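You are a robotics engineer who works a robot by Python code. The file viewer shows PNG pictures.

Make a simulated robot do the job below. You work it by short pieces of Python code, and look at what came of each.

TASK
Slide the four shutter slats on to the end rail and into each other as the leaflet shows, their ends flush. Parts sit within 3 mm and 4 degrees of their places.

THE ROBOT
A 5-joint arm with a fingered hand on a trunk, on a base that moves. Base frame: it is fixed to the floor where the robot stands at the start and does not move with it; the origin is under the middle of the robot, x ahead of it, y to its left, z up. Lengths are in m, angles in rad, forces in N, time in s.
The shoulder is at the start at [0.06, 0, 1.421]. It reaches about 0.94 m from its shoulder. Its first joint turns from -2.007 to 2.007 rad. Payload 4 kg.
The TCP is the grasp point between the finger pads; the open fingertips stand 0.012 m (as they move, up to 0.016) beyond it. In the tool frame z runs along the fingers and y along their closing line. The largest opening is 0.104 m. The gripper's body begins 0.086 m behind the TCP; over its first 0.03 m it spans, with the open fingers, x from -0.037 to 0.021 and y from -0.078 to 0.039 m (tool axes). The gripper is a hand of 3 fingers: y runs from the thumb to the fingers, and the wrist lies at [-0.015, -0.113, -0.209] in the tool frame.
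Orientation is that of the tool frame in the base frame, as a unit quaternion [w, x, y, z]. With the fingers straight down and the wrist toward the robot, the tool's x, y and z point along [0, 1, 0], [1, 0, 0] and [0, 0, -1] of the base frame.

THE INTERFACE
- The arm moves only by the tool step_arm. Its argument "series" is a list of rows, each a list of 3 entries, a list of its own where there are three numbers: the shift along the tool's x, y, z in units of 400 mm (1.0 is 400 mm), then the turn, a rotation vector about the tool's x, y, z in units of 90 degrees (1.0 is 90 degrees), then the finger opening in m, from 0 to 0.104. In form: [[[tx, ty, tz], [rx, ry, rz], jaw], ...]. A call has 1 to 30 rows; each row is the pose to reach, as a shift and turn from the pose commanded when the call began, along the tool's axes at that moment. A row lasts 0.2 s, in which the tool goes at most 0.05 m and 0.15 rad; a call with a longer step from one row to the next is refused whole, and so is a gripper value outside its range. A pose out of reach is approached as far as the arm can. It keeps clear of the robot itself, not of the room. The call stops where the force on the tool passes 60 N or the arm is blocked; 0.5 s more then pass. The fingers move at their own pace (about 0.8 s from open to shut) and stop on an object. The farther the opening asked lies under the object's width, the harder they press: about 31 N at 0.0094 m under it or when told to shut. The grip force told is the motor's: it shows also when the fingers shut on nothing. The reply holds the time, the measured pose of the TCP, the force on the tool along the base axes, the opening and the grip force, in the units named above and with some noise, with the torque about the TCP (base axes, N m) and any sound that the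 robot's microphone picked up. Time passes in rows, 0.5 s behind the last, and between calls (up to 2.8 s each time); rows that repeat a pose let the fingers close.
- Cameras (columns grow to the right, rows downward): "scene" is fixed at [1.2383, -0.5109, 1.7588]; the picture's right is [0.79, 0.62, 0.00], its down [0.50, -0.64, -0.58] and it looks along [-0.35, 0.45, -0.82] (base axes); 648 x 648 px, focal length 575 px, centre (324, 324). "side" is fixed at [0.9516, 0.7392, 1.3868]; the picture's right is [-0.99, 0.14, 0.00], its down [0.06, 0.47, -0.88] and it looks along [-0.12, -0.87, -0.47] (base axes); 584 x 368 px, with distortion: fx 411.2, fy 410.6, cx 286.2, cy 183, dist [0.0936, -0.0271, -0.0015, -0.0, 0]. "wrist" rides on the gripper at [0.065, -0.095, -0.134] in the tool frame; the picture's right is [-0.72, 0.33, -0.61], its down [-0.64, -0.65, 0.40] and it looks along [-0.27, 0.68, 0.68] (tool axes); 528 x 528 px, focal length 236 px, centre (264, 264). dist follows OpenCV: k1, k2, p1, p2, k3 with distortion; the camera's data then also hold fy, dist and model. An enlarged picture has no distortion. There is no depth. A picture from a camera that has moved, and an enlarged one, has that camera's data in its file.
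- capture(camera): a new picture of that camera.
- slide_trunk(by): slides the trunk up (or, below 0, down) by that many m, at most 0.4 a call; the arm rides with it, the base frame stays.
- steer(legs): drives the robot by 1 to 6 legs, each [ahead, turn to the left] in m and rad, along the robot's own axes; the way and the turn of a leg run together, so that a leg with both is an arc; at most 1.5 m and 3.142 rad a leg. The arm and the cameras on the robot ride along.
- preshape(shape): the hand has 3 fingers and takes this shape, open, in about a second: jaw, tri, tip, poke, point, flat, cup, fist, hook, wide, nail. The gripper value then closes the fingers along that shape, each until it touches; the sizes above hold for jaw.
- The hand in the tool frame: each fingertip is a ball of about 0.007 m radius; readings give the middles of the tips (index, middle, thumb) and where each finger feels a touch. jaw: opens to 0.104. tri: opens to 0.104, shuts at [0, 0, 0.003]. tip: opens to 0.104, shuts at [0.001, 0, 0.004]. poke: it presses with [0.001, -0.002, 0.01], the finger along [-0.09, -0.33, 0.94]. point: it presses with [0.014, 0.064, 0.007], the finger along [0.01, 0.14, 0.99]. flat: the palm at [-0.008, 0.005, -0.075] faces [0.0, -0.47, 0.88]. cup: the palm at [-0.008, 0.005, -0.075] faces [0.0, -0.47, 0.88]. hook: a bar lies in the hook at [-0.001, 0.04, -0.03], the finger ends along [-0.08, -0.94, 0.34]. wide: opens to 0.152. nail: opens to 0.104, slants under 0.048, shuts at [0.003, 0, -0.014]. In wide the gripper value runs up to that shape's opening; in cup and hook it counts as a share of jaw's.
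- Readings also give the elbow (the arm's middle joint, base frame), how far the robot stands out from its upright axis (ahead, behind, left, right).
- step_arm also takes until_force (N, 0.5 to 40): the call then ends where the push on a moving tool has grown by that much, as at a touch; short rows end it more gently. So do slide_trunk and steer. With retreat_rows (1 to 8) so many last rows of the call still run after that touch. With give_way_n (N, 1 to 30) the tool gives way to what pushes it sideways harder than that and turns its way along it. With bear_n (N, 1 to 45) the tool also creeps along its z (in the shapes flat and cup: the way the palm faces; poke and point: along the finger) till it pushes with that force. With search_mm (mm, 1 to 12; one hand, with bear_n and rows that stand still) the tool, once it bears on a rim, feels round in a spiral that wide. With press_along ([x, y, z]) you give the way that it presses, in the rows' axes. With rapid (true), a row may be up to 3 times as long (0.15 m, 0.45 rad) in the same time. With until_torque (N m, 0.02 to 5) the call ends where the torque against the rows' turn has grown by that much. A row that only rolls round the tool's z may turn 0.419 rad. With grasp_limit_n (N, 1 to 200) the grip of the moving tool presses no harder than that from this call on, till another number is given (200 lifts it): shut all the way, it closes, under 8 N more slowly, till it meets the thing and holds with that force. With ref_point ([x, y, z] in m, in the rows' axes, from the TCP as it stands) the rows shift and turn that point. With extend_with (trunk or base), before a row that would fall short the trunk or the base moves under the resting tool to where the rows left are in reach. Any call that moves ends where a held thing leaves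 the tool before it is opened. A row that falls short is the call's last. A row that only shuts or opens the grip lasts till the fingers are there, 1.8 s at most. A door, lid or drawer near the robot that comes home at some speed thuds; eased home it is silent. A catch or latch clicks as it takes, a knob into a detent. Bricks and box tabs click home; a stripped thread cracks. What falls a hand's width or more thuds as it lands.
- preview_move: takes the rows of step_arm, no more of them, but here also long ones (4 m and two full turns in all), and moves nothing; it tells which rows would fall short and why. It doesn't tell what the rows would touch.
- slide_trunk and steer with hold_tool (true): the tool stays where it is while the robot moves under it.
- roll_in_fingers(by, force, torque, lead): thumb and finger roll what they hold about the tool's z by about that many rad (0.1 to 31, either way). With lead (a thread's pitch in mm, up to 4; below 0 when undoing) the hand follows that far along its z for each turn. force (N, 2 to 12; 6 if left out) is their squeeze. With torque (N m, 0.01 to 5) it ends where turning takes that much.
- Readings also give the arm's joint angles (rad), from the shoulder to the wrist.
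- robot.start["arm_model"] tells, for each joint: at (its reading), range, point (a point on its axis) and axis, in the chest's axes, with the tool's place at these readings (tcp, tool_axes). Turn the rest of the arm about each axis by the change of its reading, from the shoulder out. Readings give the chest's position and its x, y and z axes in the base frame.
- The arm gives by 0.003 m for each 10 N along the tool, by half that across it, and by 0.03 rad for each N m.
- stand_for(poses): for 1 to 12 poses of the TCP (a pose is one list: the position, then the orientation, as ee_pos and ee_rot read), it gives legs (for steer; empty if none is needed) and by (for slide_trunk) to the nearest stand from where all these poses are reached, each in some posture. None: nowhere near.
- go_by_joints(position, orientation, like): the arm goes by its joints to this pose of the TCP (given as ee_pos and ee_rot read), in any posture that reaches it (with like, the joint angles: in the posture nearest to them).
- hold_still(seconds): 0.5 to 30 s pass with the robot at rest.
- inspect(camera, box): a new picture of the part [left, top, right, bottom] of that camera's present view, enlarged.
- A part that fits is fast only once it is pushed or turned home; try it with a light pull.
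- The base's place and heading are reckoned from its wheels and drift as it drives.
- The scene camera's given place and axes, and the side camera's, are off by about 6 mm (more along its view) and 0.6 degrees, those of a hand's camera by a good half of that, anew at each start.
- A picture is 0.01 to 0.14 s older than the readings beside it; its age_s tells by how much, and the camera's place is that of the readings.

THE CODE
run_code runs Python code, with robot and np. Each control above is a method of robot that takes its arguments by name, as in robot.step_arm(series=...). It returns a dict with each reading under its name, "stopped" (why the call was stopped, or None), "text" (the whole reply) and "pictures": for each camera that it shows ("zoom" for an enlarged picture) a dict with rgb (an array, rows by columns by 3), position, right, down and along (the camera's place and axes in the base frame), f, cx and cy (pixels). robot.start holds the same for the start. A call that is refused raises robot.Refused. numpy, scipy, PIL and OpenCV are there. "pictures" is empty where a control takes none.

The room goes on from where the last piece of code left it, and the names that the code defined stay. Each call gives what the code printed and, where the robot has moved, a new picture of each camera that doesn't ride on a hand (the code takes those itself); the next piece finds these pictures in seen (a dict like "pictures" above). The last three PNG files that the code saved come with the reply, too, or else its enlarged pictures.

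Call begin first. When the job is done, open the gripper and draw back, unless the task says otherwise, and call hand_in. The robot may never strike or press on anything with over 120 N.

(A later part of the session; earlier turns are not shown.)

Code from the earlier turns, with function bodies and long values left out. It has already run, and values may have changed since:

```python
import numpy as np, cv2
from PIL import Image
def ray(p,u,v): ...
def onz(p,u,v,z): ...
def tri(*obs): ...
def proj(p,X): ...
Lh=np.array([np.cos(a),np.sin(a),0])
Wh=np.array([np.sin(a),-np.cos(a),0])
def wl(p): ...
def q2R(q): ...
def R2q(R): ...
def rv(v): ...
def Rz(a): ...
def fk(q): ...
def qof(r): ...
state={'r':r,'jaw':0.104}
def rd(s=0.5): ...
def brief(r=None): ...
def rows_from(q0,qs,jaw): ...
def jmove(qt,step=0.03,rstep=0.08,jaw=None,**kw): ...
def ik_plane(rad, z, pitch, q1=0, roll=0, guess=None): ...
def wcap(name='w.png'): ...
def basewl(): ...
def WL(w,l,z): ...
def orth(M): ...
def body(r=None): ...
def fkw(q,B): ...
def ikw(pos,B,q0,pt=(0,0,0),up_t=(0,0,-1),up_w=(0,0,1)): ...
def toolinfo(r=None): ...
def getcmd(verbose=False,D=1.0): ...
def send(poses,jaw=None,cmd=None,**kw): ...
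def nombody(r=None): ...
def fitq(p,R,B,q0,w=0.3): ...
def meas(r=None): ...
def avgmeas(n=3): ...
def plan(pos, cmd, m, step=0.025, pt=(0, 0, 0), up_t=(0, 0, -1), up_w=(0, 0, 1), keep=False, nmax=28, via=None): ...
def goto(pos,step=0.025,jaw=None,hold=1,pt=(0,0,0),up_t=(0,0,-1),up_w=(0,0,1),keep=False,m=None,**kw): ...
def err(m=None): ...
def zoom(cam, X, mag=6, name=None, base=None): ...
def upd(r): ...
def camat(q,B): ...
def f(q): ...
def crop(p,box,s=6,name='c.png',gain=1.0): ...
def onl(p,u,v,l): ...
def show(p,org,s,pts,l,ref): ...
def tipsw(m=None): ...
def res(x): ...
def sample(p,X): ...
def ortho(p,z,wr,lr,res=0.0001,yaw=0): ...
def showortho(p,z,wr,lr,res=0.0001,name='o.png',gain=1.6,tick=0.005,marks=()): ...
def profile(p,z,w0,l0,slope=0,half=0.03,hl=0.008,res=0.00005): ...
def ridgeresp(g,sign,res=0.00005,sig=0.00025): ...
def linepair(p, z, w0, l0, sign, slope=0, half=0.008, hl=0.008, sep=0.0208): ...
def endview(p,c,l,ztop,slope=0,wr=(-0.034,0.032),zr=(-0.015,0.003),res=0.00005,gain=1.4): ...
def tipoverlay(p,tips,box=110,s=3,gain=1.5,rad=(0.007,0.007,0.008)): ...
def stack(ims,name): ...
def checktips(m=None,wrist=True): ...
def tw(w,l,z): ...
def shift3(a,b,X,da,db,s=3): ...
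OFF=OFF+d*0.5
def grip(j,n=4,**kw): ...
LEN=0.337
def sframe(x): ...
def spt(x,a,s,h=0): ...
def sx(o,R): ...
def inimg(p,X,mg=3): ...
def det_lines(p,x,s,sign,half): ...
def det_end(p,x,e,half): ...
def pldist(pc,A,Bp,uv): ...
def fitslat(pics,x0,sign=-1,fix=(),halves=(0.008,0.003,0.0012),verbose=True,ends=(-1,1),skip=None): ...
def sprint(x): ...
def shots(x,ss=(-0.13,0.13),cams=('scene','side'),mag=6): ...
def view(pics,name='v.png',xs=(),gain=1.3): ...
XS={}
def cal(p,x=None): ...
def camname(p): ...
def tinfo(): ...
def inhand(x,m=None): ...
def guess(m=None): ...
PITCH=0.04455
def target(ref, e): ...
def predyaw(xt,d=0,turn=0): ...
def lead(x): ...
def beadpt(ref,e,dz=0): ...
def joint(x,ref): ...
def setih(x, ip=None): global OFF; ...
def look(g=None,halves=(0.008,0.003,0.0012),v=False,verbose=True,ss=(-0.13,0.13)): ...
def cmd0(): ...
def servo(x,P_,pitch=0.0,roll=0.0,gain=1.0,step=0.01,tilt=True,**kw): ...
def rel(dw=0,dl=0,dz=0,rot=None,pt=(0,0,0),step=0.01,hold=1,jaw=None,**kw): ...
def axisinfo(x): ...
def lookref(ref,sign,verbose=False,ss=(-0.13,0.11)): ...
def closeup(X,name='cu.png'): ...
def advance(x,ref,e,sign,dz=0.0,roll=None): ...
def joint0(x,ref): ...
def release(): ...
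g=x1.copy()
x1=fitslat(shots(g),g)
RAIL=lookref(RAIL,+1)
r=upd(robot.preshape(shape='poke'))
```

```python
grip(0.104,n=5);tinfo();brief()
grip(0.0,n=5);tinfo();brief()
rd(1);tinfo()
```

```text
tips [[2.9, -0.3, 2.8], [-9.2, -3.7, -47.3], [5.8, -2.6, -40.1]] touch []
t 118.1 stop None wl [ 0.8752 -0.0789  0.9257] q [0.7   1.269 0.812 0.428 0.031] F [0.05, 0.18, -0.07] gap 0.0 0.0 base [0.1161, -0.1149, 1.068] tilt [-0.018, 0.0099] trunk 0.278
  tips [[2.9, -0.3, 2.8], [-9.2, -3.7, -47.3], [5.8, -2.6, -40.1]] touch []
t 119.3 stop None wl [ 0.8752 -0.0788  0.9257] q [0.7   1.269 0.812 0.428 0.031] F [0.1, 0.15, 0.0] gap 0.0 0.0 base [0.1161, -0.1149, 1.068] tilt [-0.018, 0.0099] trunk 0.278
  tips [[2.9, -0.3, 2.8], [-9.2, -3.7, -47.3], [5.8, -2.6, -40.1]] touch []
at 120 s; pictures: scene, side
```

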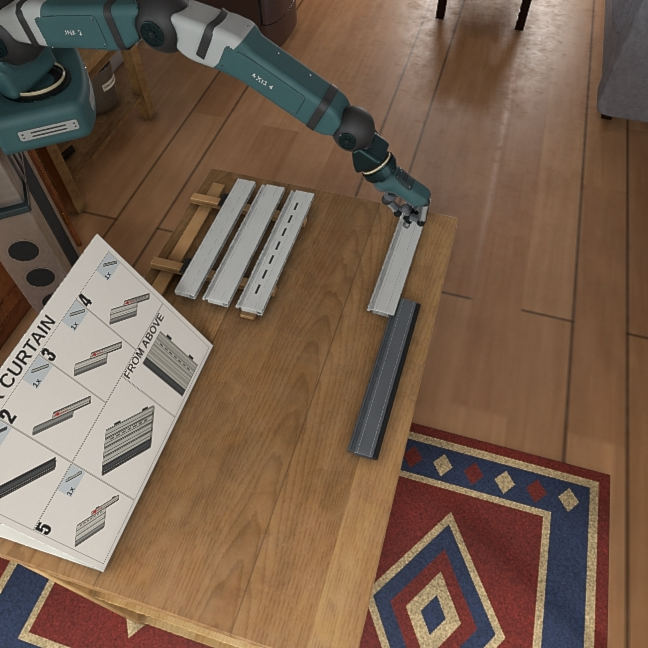

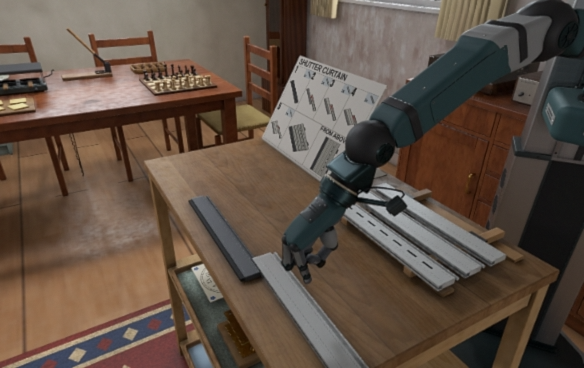

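```python
TIP=np.array(state['r']['fingertips'][0]);tt=np.radians(12);UPP=(0,np.sin(tt),-np.cos(tt))
ZT=0.8415
def tipnow(m=None):
    p,R=m or meas();return p+R@TIP+OFF
def tipto(X,step=0.015,**kw):
    goto(X-OFF,step=step,pt=TIP,up_t=UPP,**kw)
def checkpoke(name='tips.png'):
    t=np.array([tipnow()]);a=zoom('scene',t[0]);b=zoom('side',t[0]);ims=[]
    for p in (a,b):
        pc=cal(p);u,v=proj(pc,t[0]);l=int(max(0,u-100));tp=int(max(0,v-100))
        im=crop(p,[l,tp,l+200,tp+200],3,None,1.6).copy()
        if im.size==0: continue
        cv2.circle(im,(int(((u-l)*3-.5)*16),int(((v-tp)*3-.5)*16)),int(0.007*pc['f']/((t[0]-pc['position'])@pc['along'])*48),(255,0,0),1,cv2.LINE_AA,4);ims.append(im)
    h=max(i.shape[0] for i in ims);Image.fromarray(np.hstack([np.pad(i,((0,h-i.shape[0]),(0,4),(0,0))) for i in ims])).save(name);print('  tip',np.round(wl(t[0])*1000,1));return a,b
X=spt(x1,0.001,LEN/2+0.017,0);X[2]=0.90
tipto(X);rd();brief()
X[2]=ZT+0.012;tipto(X,step=0.006);rd();X[2]=ZT+0.009;tipto(X,step=0.003);rd();brief();err()
a,b=checkpoke();wz=zoom('wrist',tipnow()-OFF,mag=2.5,name='wz.png')
```

```text
t 123.7 stop None wl [0.8792 0.0987 0.9009] q [0.475 1.316 0.873 0.106 0.024] F [0.26, -0.31, -0.19] gap 0.0 0.1 base [0.1161, -0.1149, 1.068] tilt [-0.018, 0.01] trunk 0.278
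t 127.3 stop None wl [0.8806 0.0997 0.8508] q [0.473 1.447 0.757 0.091 0.026] F [0.25, 0.14, 0.66] gap 0.0 0.1 base [0.1161, -0.1149, 1.068] tilt [-0.018, 0.01] trunk 0.278
   err mm [ 1.1  0.3 -0.7] yaw 12.21 x.z -0.0005 y.z 0.2082 meas-cmd [-4.7 12.   0.6] [ -1.9 -11.1   7.4]
Traceback (most recent call last):
  File "code48", line 18, in <module>
    a,b=checkpoke();wz=zoom('wrist',tipnow()-OFF,mag=2.5,name='wz.png')
        ~~~~~~~~~^^
  File "code48", line 11, in checkpoke
    im=crop(p,[l,tp,l+200,tp+200],3,None,1.6).copy()
       ~~~~^^^^^^^^^^^^^^^^^^^^^^^^^^^^^^^^^^
  File "code24", line 3, in crop
    im=cv2.resize(im,None,fx=s,fy=s,interpolation=cv2.INTER_CUBIC)
cv2.error: OpenCV(4.12.0) /io/opencv/modules/imgproc/src/resize.cpp:4208: error: (-215:Assertion failed) !ssize.empty() in function 'resize'
at 127 s; pictures: scene, side, 429_zoom.png, 430_zoom.png
```

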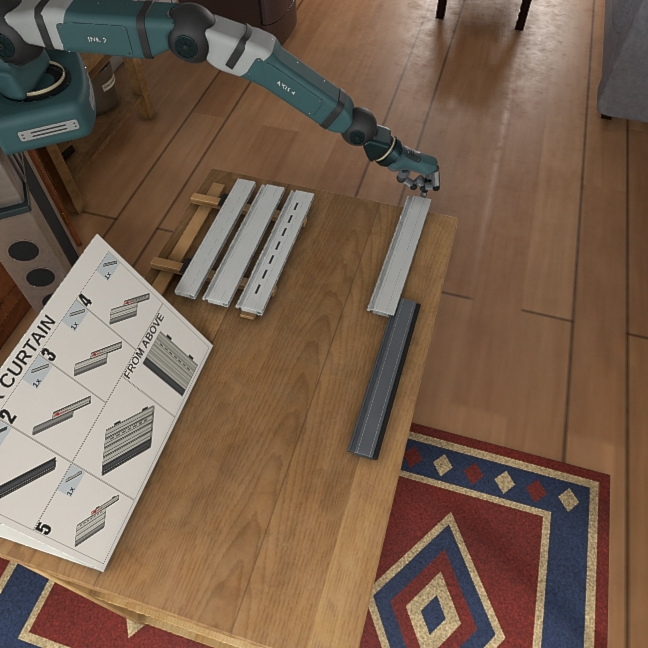

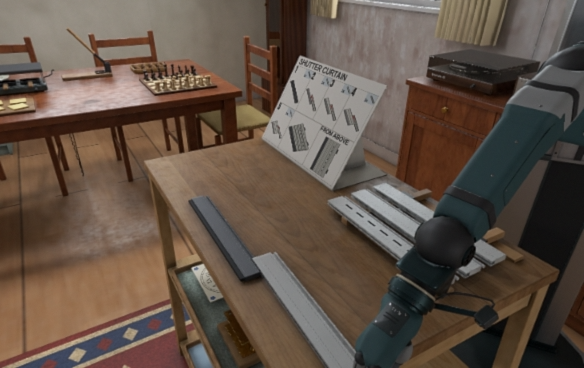

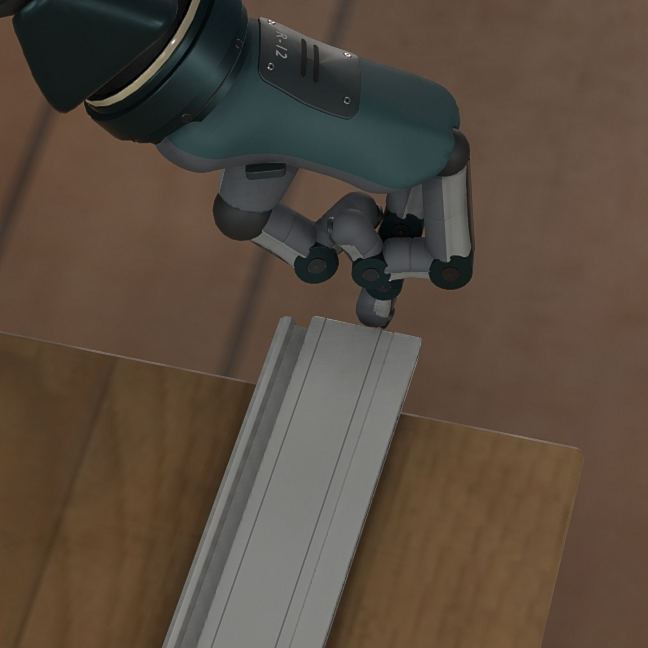

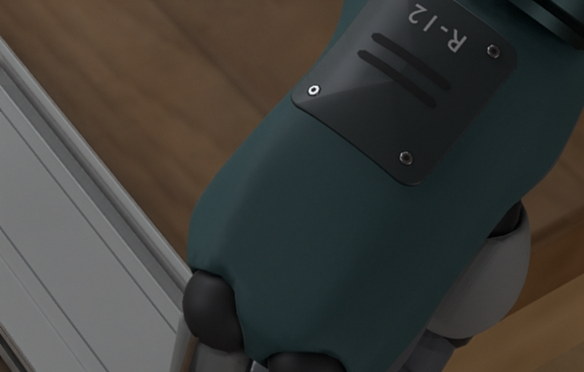

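```python
def checkpoke(name='tips.png'):
    t=np.array([tipnow()]);a=zoom('scene',t[0]);b=zoom('side',t[0]);ims=[]
    for p in (a,b):
        if not inimg(p,t): continue
        pc=cal(p);u,v=proj(pc,t[0]);l=int(max(0,u-100));tp=int(max(0,v-100))
        im=crop(p,[l,tp,l+200,tp+200],3,None,1.6).copy()
        cv2.circle(im,(int(((u-l)*3-.5)*16),int(((v-tp)*3-.5)*16)),int(0.007*pc['f']/((t[0]-pc['position'])@pc['along'])*48),(255,0,0),1,cv2.LINE_AA,4);ims.append(im)
    h=max(i.shape[0] for i in ims);Image.fromarray(np.hstack([np.pad(i,((0,h-i.shape[0]),(0,4),(0,0))) for i in ims])).save(name);print('  tip',np.round(wl(t[0])*1000,1));return a,b
a,b=checkpoke();wz=zoom('wrist',tipnow()-OFF,mag=2.5,name='wz.png')
```

```text
tip [880.1  92.5 849.8]
at 127 s; pictures: tips.png, wz.png
```

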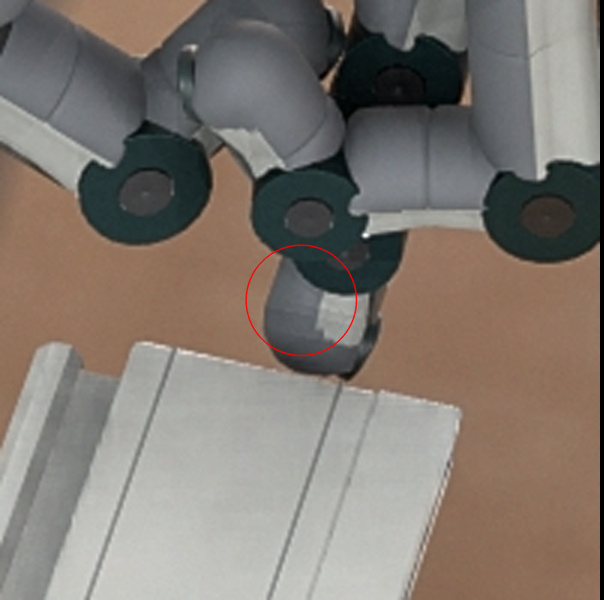

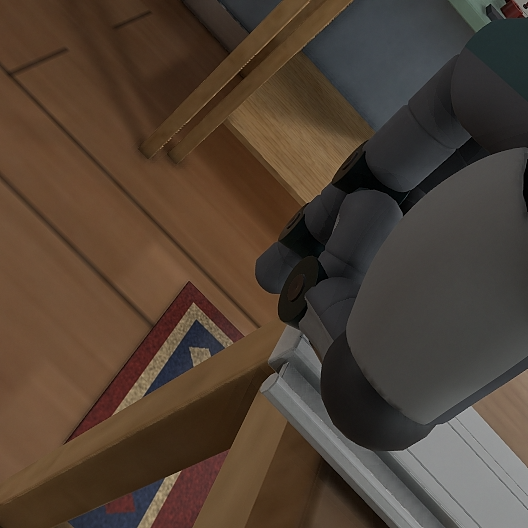

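```python
OFF=OFF+WL(0.0025,-0.001,-0.001);print(wl(OFF))
print('table edge',wl(onz(cal(a),*proj(cal(a),WL(0.9,0.04,ZT)),ZT)))
def line_pt(ref,s,h,a=0.001):
    # point behind the next slat's trailing end when that end stands s beyond ref's end
    X=spt(ref,-PITCH+a,LEN/2+s+0.007,0);X[2]=ZT+h;return X
X=tipnow();X=line_pt(RAIL,0.300,0.0095,a=0.004);tipto(X,step=0.003);rd();err()
tipto(line_pt(RAIL,0.270,0.0095,a=0.003),step=0.003,until_force=4);rd();brief();err();tinfo()
tipto(line_pt(RAIL,0.220,0.0095),step=0.004,until_force=4);rd();brief();err();tinfo()
def lookflat(g,sign=-1,ss=(-0.13,0.13),halves=(0.008,0.003,0.0012)):
    g=g.copy();pics=shots(g,ss=ss);state['pics']=pics;return fitslat(pics,g,sign=sign,halves=halves,verbose=False)
x1=lookflat(target(RAIL,LEN-0.220));RAIL=lookref(RAIL,+1);joint(x1,RAIL);a,b=checkpoke()
```

```text
[ 0.0023 -0.0111  0.0008]
table edge [0.9    0.04   0.8415]
   err mm [-0.4  1.2  0.7] yaw 12.05 x.z 0.0016 y.z 0.2074 meas-cmd [-5.3 13.3  1.2] [-1.3 -9.5  8.9]
t 131.9 stop None wl [0.8762 0.0676 0.8549] q [0.511 1.391 0.871 0.035 0.021] F [0.02, 0.38, 0.22] gap 0.0 0.1 base [0.1161, -0.1149, 1.068] tilt [-0.018, 0.01] trunk 0.278
   err mm [ 0.4 -0.5  1.9] yaw 10.11 x.z -0.0028 y.z 0.2094 meas-cmd [-4.6 12.8  3.4] [ -3.2 -11.8   6.1]
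  tips [[2.9, -0.3, 2.8], [-9.2, -3.7, -47.3], [5.8, -2.6, -40.1]] touch []
t 135.4 stop None wl [0.8726 0.0169 0.8503] q [ 0.574  1.358  0.951 -0.012  0.021] F [-0.06, 0.02, 0.07] gap 0.0 0.1 base [0.1161, -0.1149, 1.068] tilt [-0.018, 0.01] trunk 0.278
   err mm [-0.8 -1.1 -2.7] yaw 6.5 x.z -0.0027 y.z 0.2065 meas-cmd [-5.5 11.7  0.5] [ -2.4 -13.6   4.4]
  tips [[2.9, -0.3, 2.8], [-9.2, -3.7, -47.3], [5.8, -2.6, -40.1]] touch []
  ref moved mm [-0.  0.  0.] deg [-0.   -0.   -0.01]
  mouth: side -0.48  up -0.02  in 119.91 mm; yaw -0.00 pitch -0.01 roll +0.03 deg | at ref end: side -0.47 up -0.03
  tip [874.8   8.7 848.3]
at 135 s; pictures: scene, side, tips.png
```

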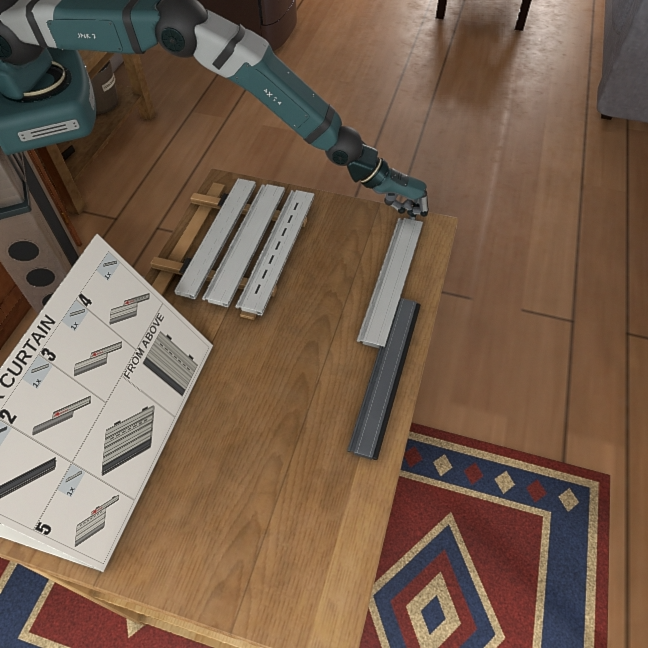

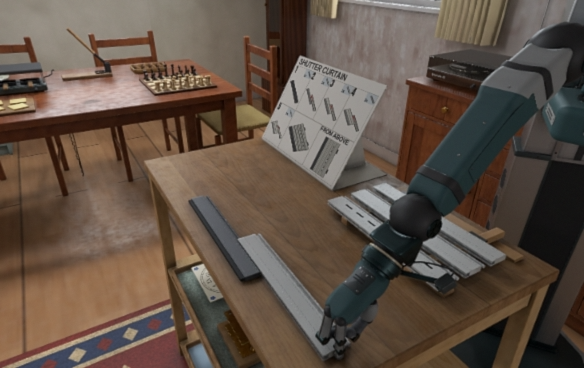

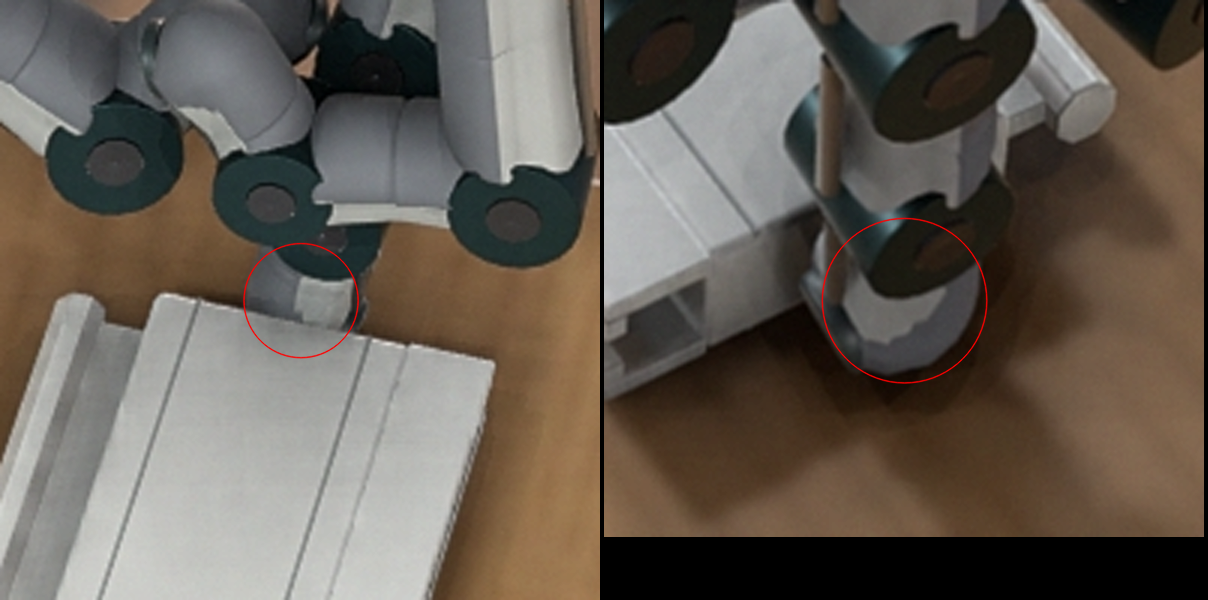

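```python
OFF=OFF+WL(0,-0.0015,0.0005)
state['zoff']=0.0015
def pushto(X,step=0.004,force=4):
    cmd=cmd0();p,R=meas();p=p.copy();state['zoff']+=0.3*((p[2]-cmd[0][2])-state['zoff']);p[2]=cmd[0][2]+state['zoff']
    poses=plan(X-OFF,cmd,(p,R),step,TIP,UPP,(0,0,1),False,28);state['want']=(X-OFF,TIP)
    r=send(poses+[poses[-1]],None,cmd,until_force=force);rd();err();return r
for s_ in (0.150,0.080,0.012):
    r=pushto(line_pt(RAIL,s_,0.009));brief();tinfo()
    x1=lookflat(target(RAIL,LEN-s_));RAIL=lookref(RAIL,+1);joint(x1,RAIL)
    if r['stopped'] or abs(-joint0(x1,RAIL)-(LEN-s_))>0.006: break
a,b=checkpoke()
```

```text
err mm [ 1.8 -0.3  0.2] yaw 1.55 x.z 0.0018 y.z 0.2069 meas-cmd [-3.6 11.3  1.4] [ -2.5 -11.    0.6]
t 139.9 stop None wl [ 0.8747 -0.0507  0.8522] q [ 0.661  1.337  0.993 -0.028  0.023] F [-0.19, 0.49, 0.23] gap 0.0 0.1 base [0.1161, -0.1149, 1.068] tilt [-0.018, 0.0099] trunk 0.278
  tips [[2.9, -0.3, 2.8], [-9.2, -3.7, -47.3], [5.8, -2.6, -40.1]] touch []
  ref moved mm [-0.  0. -0.] deg [ 0.   -0.    0.01]
  mouth: side +0.91  up -0.06  in 187.16 mm; yaw +0.18 pitch -0.02 roll -0.02 deg | at ref end: side +0.31 up -0.12
   err mm [ 2.   1.4 -0.7] yaw -3.77 x.z 0.003 y.z 0.2053 meas-cmd [-1.7 12.8  0.6] [-0.7 -8.4  4.5]
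t 144.6 stop None wl [ 0.8744 -0.1191  0.8513] q [ 0.75   1.335  1.002 -0.033  0.024] F [-0.24, -0.23, -0.11] gap 0.0 0.0 base [0.1161, -0.1149, 1.068] tilt [-0.018, 0.0099] trunk 0.278
  tips [[2.9, -0.3, 2.8], [-9.2, -3.7, -47.3], [5.8, -2.6, -40.1]] touch []
  ref moved mm [ 0. -0.  0.] deg [-0.  0.  0.]
  mouth: side +0.91  up -0.20  in 255.47 mm; yaw +0.52 pitch -0.02 roll -0.07 deg | at ref end: side -1.42 up -0.28
   err mm [ 0.8 -2.5  0.1] yaw -8.86 x.z 0.0034 y.z 0.2068 meas-cmd [-0.7 10.3  1.3] [-0.2 -5.2  6.1]
t 149.2 stop None wl [ 0.8726 -0.1909  0.8521] q [ 0.841  1.347  0.981 -0.024  0.021] F [-0.34, 0.0, -0.17] gap 0.0 0.1 base [0.1161, -0.1149, 1.068] tilt [-0.018, 0.0099] trunk 0.278
  tips [[2.9, -0.3, 2.8], [-9.2, -3.7, -47.3], [5.8, -2.6, -40.1]] touch []
  ref moved mm [-0.11 -0.04 -0.  ] deg [ 0.04  0.   -0.01]
  mouth: side +0.94  up +0.09  in 325.79 mm; yaw +0.46 pitch -0.08 roll -0.04 deg | at ref end: side -1.66 up -0.33
  tip [ 875.6 -200.7  850.6]
at 149 s; pictures: scene, side, tips.png
```

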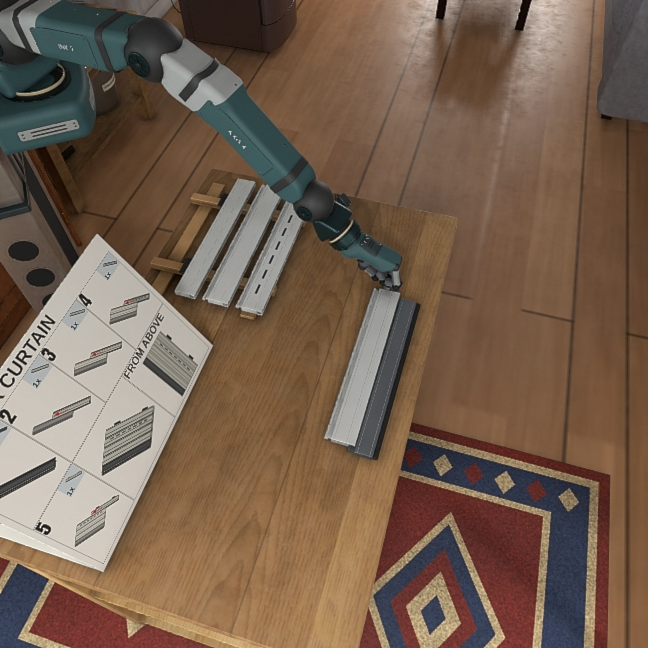

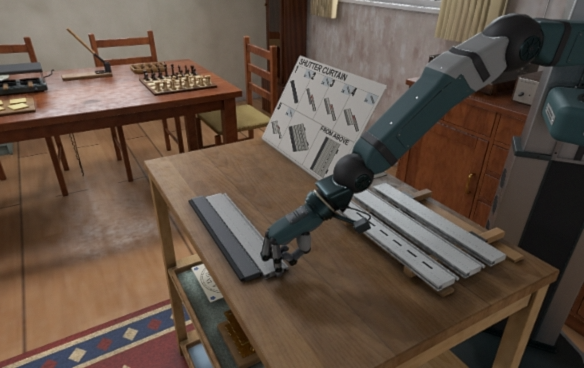

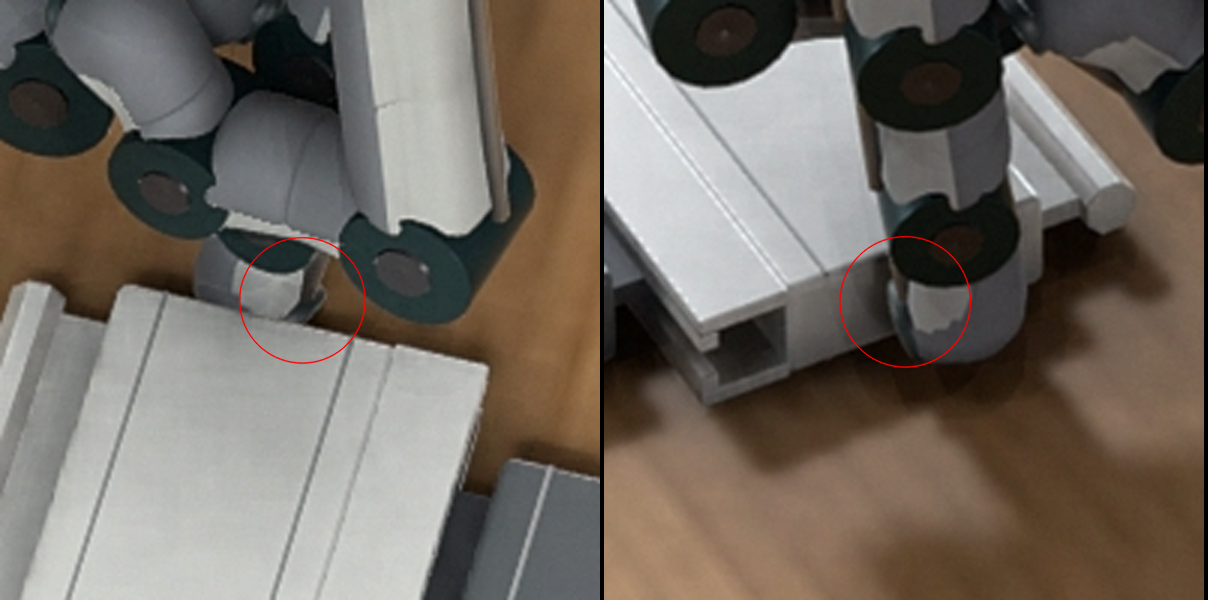

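```python
def short(x,ref):
    o,R=sframe(ref);return float((R.T@(sframe(x)[0]-o))[1]*1000)
def finish(x,ref,sign,dw=0.0,goal=0.0):
    for i in range(6):
        s_=short(x,ref)-goal;print('  short of flush %.2f'%(s_+goal))
        if s_<0.5: break
        d=s_-2.5 if s_>5 else (s_*0.75 if s_>1.5 else s_)
        rel(dw if i==0 else 0,-d,0,pt=TIP,step=0.001,until_force=4);rd()
        g=x.copy();g[1]-=d/1000;x=lookflat(g);ref=lookref(ref,sign);joint(x,ref)
    return x,ref
x1,RAIL=finish(x1,RAIL,+1,dw=1.5)
rel(0,8,1,pt=TIP,step=0.003);rel(0,10,60,pt=TIP,step=0.012);rd();brief()
x1=lookflat(x1);RAIL=lookref(RAIL,+1);joint(x1,RAIL);print(short(x1,RAIL));view(state['pics'],xs=[x1,RAIL])
```

```text
short of flush 11.05
  ref moved mm [0. 0. 0.] deg [ 0.   -0.   -0.01]
  mouth: side +0.91  up +0.03  in 334.36 mm; yaw +0.24 pitch -0.08 roll -0.05 deg | at ref end: side -0.51 up -0.41
  short of flush 2.56
  ref moved mm [-0.    0.01 -0.  ] deg [-0.    0.   -0.01]
  mouth: side +0.94  up +0.03  in 335.63 mm; yaw +0.29 pitch -0.08 roll -0.05 deg | at ref end: side -0.75 up -0.41
  short of flush 1.28
  ref moved mm [ 0. -0.  0.] deg [ 0.   -0.    0.01]
  mouth: side +0.94  up +0.03  in 337.85 mm; yaw +0.14 pitch -0.07 roll -0.06 deg | at ref end: side +0.10 up -0.41
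  short of flush -0.89
t 157.8 stop None wl [ 0.8728 -0.1836  0.9137] q [0.833 1.203 1.077 0.023 0.026] F [0.11, -0.24, 0.2] gap 0.0 0.0 base [0.1161, -0.1149, 1.068] tilt [-0.0179, 0.0099] trunk 0.278
  ref moved mm [-0.    0.01 -0.01] deg [-0.  0. -0.]
  mouth: side +0.94  up -0.03  in 337.84 mm; yaw +0.14 pitch -0.03 roll -0.04 deg | at ref end: side +0.11 up -0.24
-0.8818435373313482
at 158 s; pictures: scene, side, v.png
```

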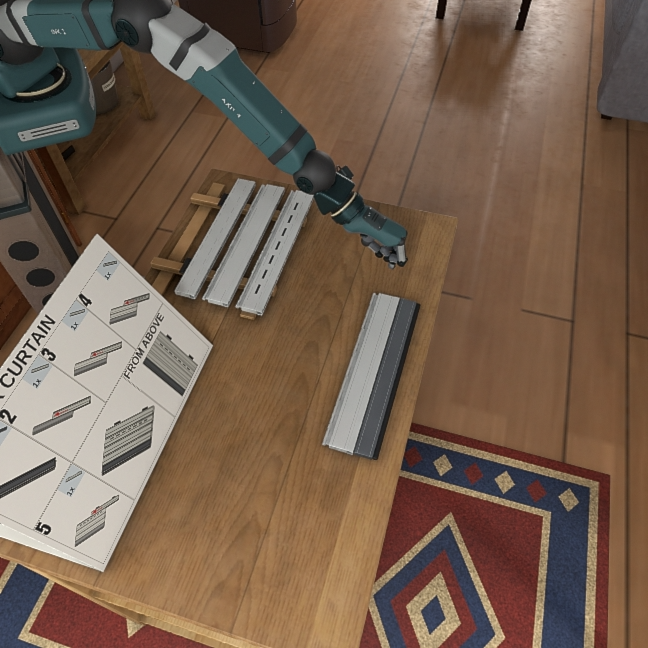

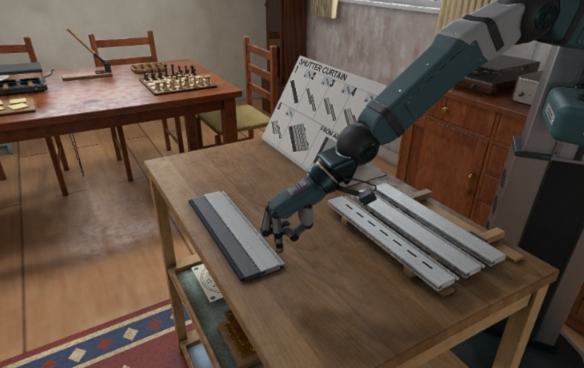

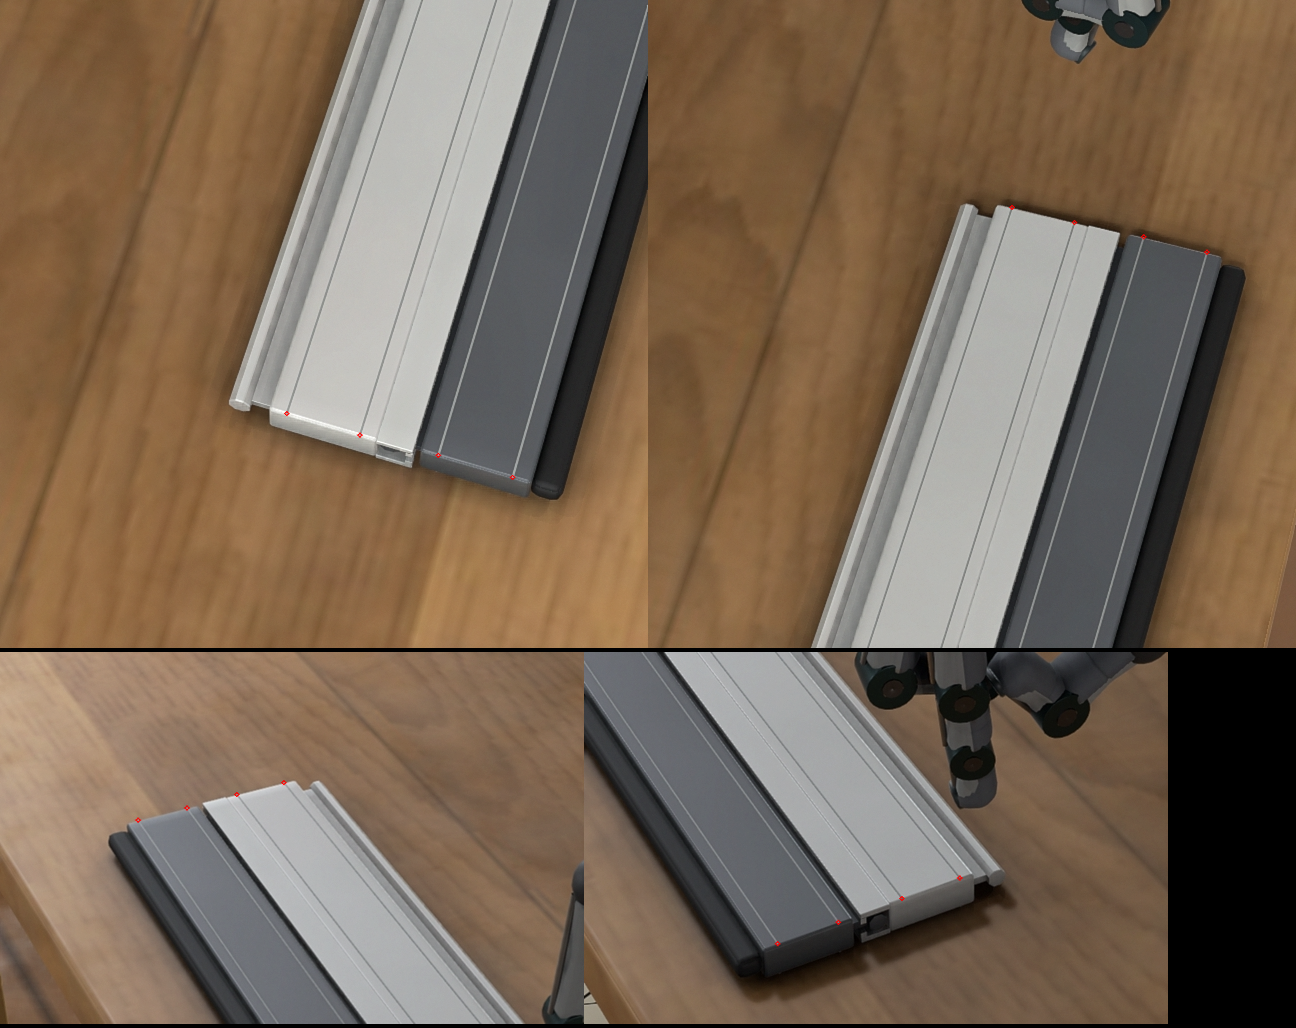

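```python
SL=[RAIL,x1]
state['th']=0.0
_getcmd=getcmd
def meas(r=None):
    r=r or state['r'];G=Rz(state['th']);return G@np.array(r['ee_pos']),G@q2R(r['ee_rot'])
def getcmd(**k):
    p,R=_getcmd(**k);G=Rz(state['th']);return G@p,G@R
def basexyh():
    x,y,h=state['r']['robot x, y, heading'];p=Rz(state['th'])@[x,y,0];return p[0],p[1],h+state['th']
def nombody(r=None):
    x,y,h=basexyh();return Rz(h),np.array([x,y,0.056-state['r']['trunk travel left (down, up)'][1]])
def body(r=None):
    r=state['r'];Rb=Rz(state['th'])@orth(np.array(r['chest axes']).T);p,R=fk(qof(r));return Rb,meas()[0]-Rb@p
def basewl():
    x,y,h=basexyh();p=wl(np.array([x,y,0])+OFF);return np.array([p[0],p[1],h-np.radians(21)])
def setth(th):
    global OFF
    p=meas()[0]+OFF;state['th']=th;OFF=p-meas()[0]
def toodo(X): return Rz(-state['th'])@(X-OFF)
def brief(r=None):
    r=state['r'];print('t',r['time_s'],'stop',r['stopped'],'tcp',np.round(wl(meas()[0]+OFF)*1000,1),'q',qof(r),'F',r.get('mean force',r['force']),'gap',r['finger_gap'],r['grasp_force'])
def movedbody(d=0,turn=0):
    B=body();x,y,h=basexyh();c=np.array([x,y,0])
    return (Rz(turn)@B[0],c+Rz(turn)@(B[1]-c)+d*np.array([np.cos(h+turn),np.sin(h+turn),0]))
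def predyaw(xt,d=0,turn=0):
    B=movedbody(d,turn);ip,iR=state['ih'];q=ikw(sframe(xt)[0]-OFF,B,np.array([0.7,1.3,0.8,0.4,0]),ip,iR[:,2],(0,0,1))
    p,R=fkw(q,B);return sx(p,R@iR)[3]-xt[3],q
def pickyaw(X,d=0):
    B=movedbody(d);q=ikw(X-OFF,B,np.array([0.7,1.0,1.5,0.0,0]));y=fkw(q,B)[1][:,1];return np.arctan2(y@Lh,y@Wh),q
def checktips(m=None,wrist=True):
    m=m or meas();t=tipsw(m)+OFF;X=t.mean(0)
    a=zoom('scene',X);b=zoom('side',X);stack([tipoverlay(a,t),tipoverlay(b,t)],'tips.png')
    if wrist: zoom('wrist',toodo(X),mag=3,name='wz.png')
    print('tips',[np.round(wl(k)*1000,1) for k in t]);return a,b
OFF=OFF+WL(-0.005,0.001,0);setth(np.radians(-1.3));print(wl(OFF),basewl())
goto(tw(0.62,-0.10,0.95),step=0.02);upd(robot.preshape(shape='jaw'));state['jaw']=0.104;grip(0.056,n=5);brief();tinfo()
for d in (-0.12,-0.14,-0.16,-0.18): print(d,np.degrees(pickyaw(spt(XS['p2'],-0.001,0.002),d)[0]),pickyaw(spt(XS['p2'],-0.001,0.002),d)[1])
```

```text
[0.0017 0.0081 0.0013] [ 0.0655 -0.1422  0.6788]
t 164.3 stop None tcp [621.3 -96.8 949.3] q [ 0.721  0.613  2.091 -0.194  0.019] F [-0.01, 0.09, -0.07] gap 0.0557 0.1
  tips [[6.5, 35.6, 4.2], [-10.4, 34.9, 4.1], [0.3, -36.3, 2.5]] touch []
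-0.12 -3.871168295793654 [ 0.7261  0.8501  1.9269 -0.2674  0.0256]
-0.14 -2.5555968443864745 [ 0.7027  0.8715  1.8698 -0.232   0.0261]
-0.16 -1.3089968775703782 [ 0.6806  0.8946  1.8098 -0.1955  0.0266]
-0.18 -0.12714938152686414 [ 0.6596  0.9196  1.7469 -0.1579  0.027 ]
at 164 s; pictures: scene, side
```

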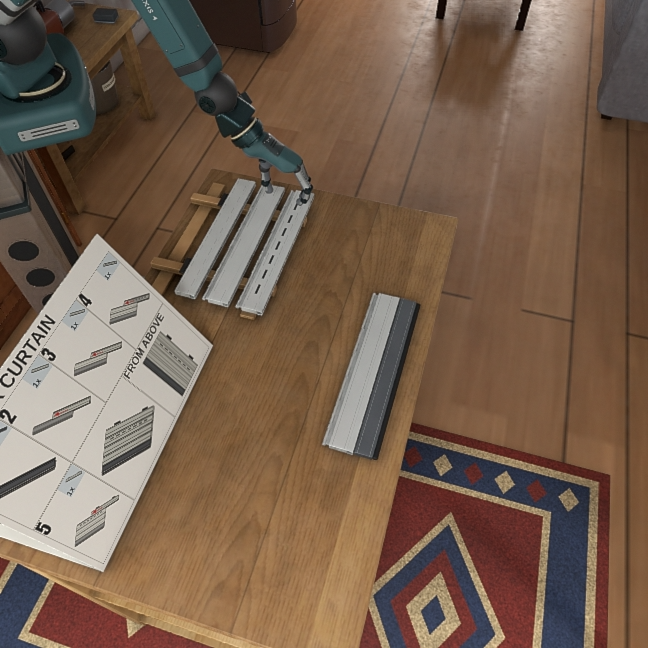

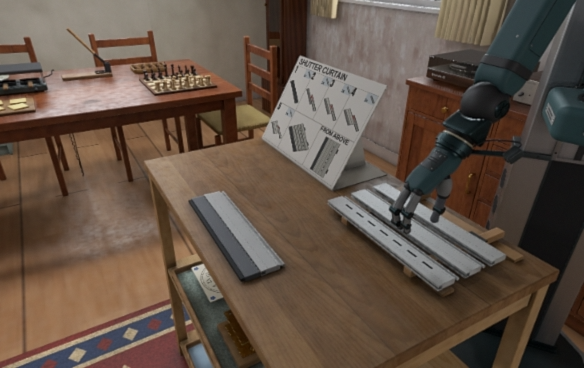

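```python
upd(robot.steer(legs=[[-0.165,0]]));rd(1);brief();print(basewl())
for k in XS: 
    x_=lookflat(XS[k]);print(k,np.round((x_-XS[k])[:3]*1000,2));XS[k]=x_
Xp=spt(XS['p2'],0.0,0.002)
goto(Xp+[0,0,0.04]-OFF,jaw=0.054,step=0.015);rd();goto(Xp+[0,0,0.018]-OFF,step=0.006);rd();brief();err();tinfo()
a,b=checktips()
```

```text
t 167.5 stop None tcp [ 488.7 -205.3  950.7] q [ 0.721  0.607  2.096 -0.197  0.016] F [0.15, 0.16, -0.09] gap 0.0557 0.1
[-0.0658 -0.249   0.6758]
slot [-0.11 -0.01 -0.14]
p2 [-0.06 -0.05  0.01]
tab [-0.05 -0.05 -0.  ]
t 171.2 stop None tcp [ 561.  -176.2  894.1] q [ 0.667  0.869  1.789 -0.15   0.031] F [-0.02, -0.06, -0.18] gap 0.0546 0.1
   err mm [ 0.1  1.  -1. ] yaw -0.86 x.z 0.0028 y.z 0.0005 meas-cmd [-2.4 14.3  2.7] [-3.5 -8.6  7. ]
  tips [[6.2, 33.4, 4.2], [-10.8, 34.3, 4.4], [-0.1, -34.9, 2.8]] touch []
tips [array([ 594.5, -170.5,  890. ]), array([ 595.2, -187.5,  889.7]), array([ 526.1, -175.8,  891.3])]
at 171 s; pictures: scene, side, tips.png, wz.png
```

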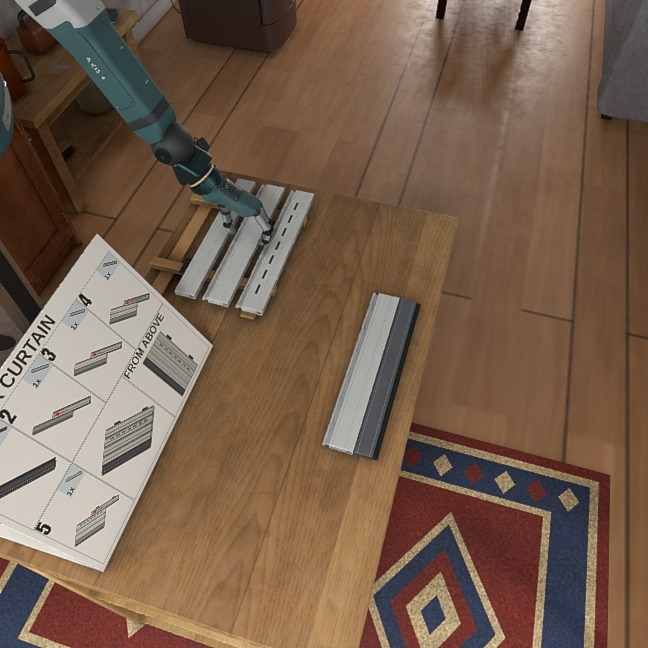

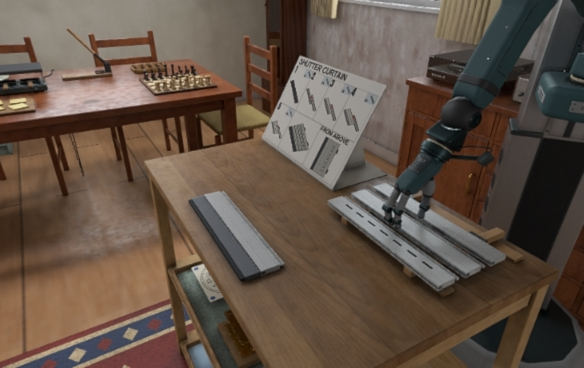

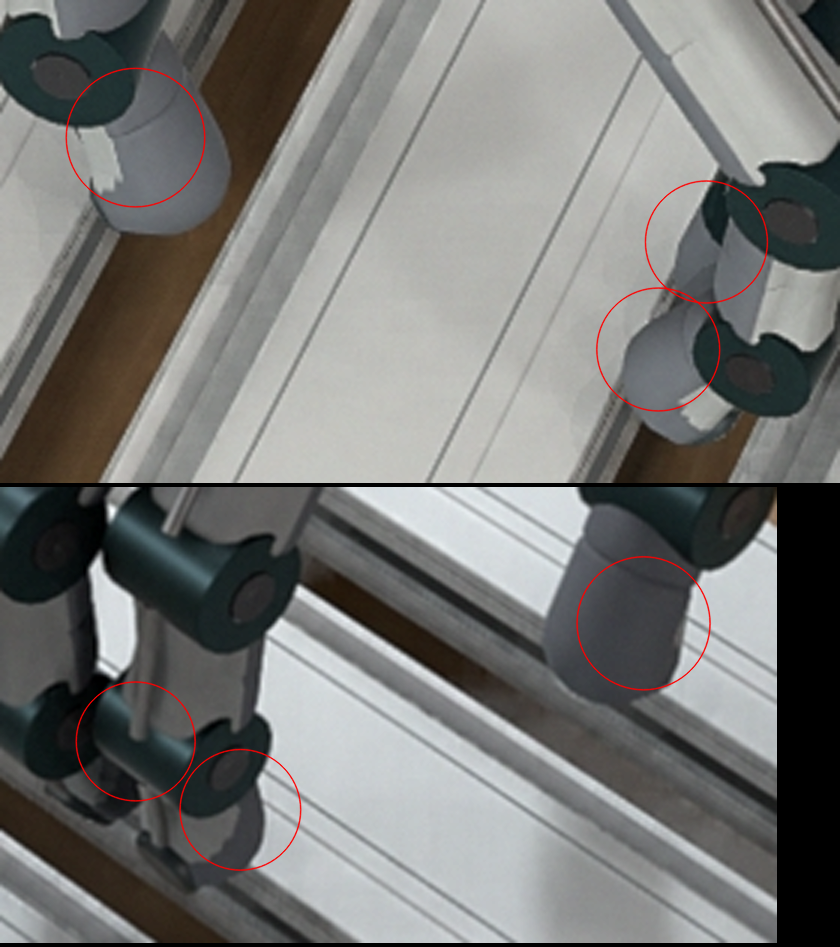

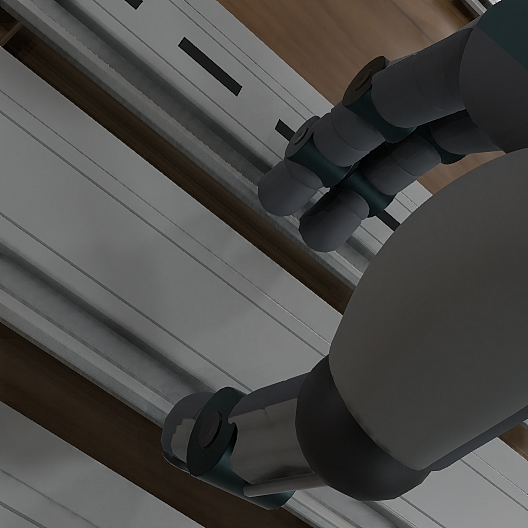

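```python
d=shift3(a,b,(tipsw()+OFF).mean(0),(26,29),(-33,11));OFF=OFF+d
def relto(X,step=0.002,**kw):
    d=wl(X-(meas()[0]+OFF))*1000;print('  rel',np.round(d,1));return rel(*d,step=step,**kw)
relto(Xp+[0,0,0.008],until_force=3);rd();brief();tinfo();a,b=checktips()
```

```text
shift wl mm [ 3.52 -1.76 -1.62] [0.26 0.26]
  rel [-3.6  0.8 -7.4]
t 173.1 stop None tcp [ 562.3 -179.1  884.2] q [ 0.668  0.881  1.796 -0.168  0.028] F [-0.25, 0.01, 0.4] gap 0.0546 0.1
  tips [[6.2, 33.4, 4.2], [-10.8, 34.3, 4.4], [-0.1, -34.9, 2.8]] touch []
tips [array([ 595.7, -173.4,  880. ]), array([ 596.4, -190.4,  879.8]), array([ 527.4, -178.7,  881.4])]
at 173 s; pictures: scene, side, tips.png, wz.png
```

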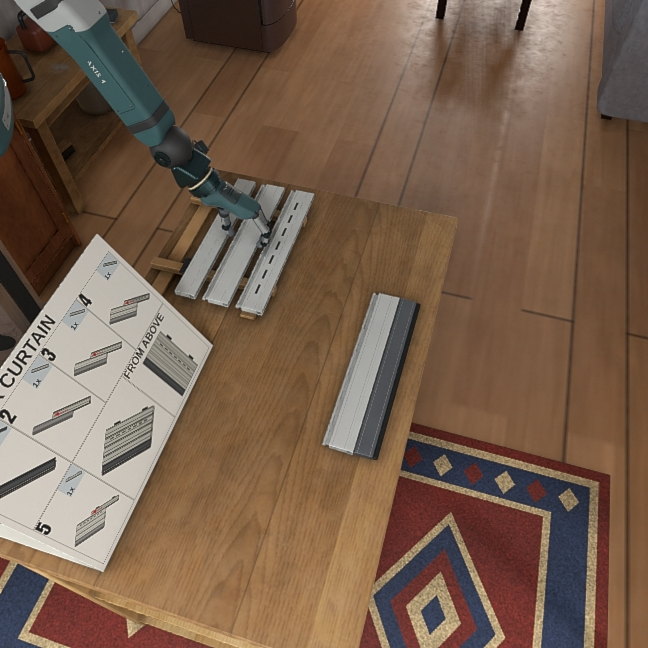

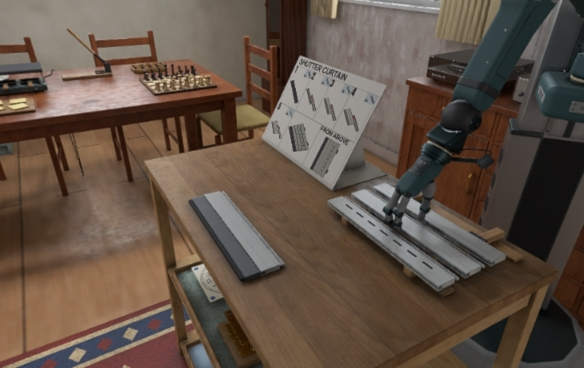

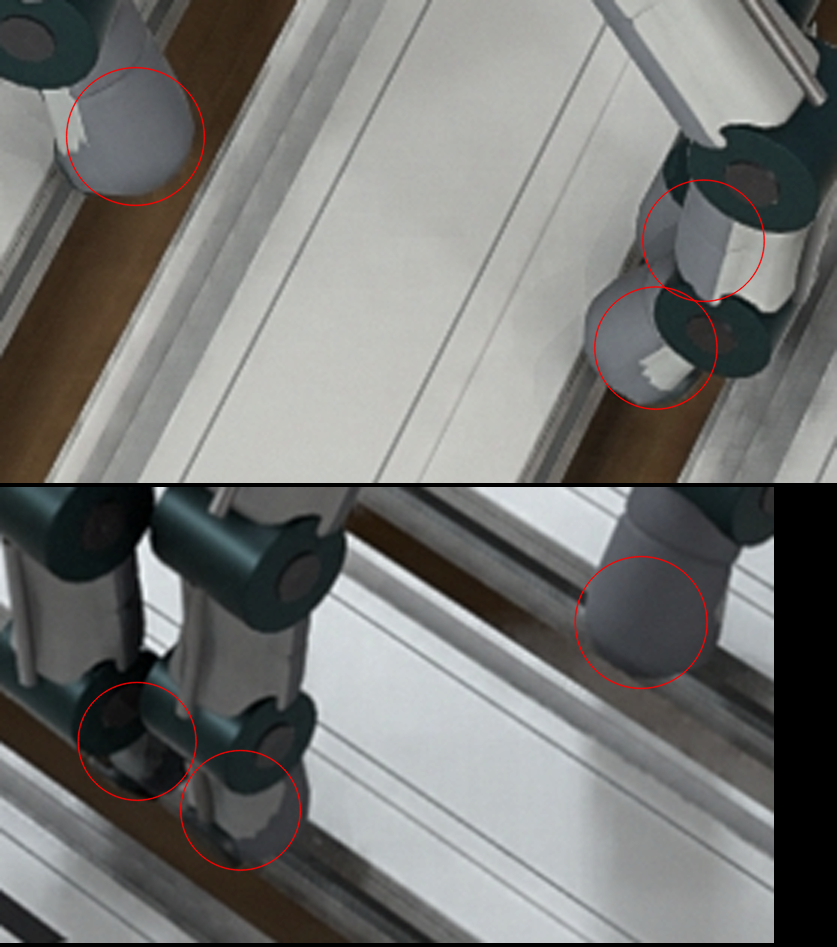

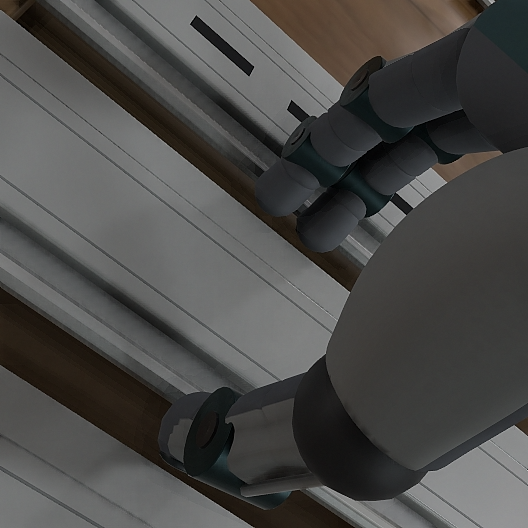

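```python
d=shift3(a,b,(tipsw()+OFF).mean(0),(-10,-9),(9,-6));OFF=OFF+d
relto(Xp+[0,0,0.002],step=0.001,until_force=3);rd();brief();tinfo()
js=list(np.linspace(0.058,0.066,3))
r=upd(robot.step_arm(series=[[[0,0,0],[0,0,0],float(j)] for j in js+[js[-1]]*2]));state['jaw']=js[-1];brief();tinfo()
for k in XS: 
    x_=lookflat(XS[k],halves=(0.012,0.003,0.0012));print(k,np.round((x_-XS[k])[:3]*1000,2),np.round(np.degrees(x_[3:]),2));XS[k]=x_
a,b=checktips()
```

```text
shift wl mm [-1.17  0.27  0.72] [0.12 0.12]
  rel [-0.1  1.6 -5.8]
t 175.4 stop None tcp [ 559.1 -176.   879. ] q [ 0.663  0.895  1.794 -0.176  0.03 ] F [0.23, 0.45, 0.09] gap 0.0542 0.1
  tips [[6.2, 33.4, 4.2], [-10.8, 34.3, 4.4], [-0.1, -34.9, 2.8]] touch [None, None, [-0.7, -43.3, 2.9]]
t 177.2 stop None tcp [ 559.1 -176.1  879. ] q [ 0.663  0.895  1.794 -0.178  0.03 ] F [-0.08, 0.16, 0.22] gap 0.0657 0.0
  tips [[5.8, 40.2, 4.1], [-11.1, 40.4, 4.1], [0.0, -39.8, 2.9]] touch [None, [-8.5, 48.0, 6.2], None]
slot [ 3.34  0.05 -0.04] [1.09 0.04 0.05]
p2 [-0.01  0.03 -0.01] [0.86 0.   0.09]
tab [-6.05 -0.18 -0.05] [ 1.52 -0.    0.07]
tips [array([ 599.4, -170.8,  874.9]), array([ 599.3, -187.7,  874.9]), array([ 519.3, -175.6,  876.2])]
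at 177 s; pictures: scene, side, tips.png, wz.png
```

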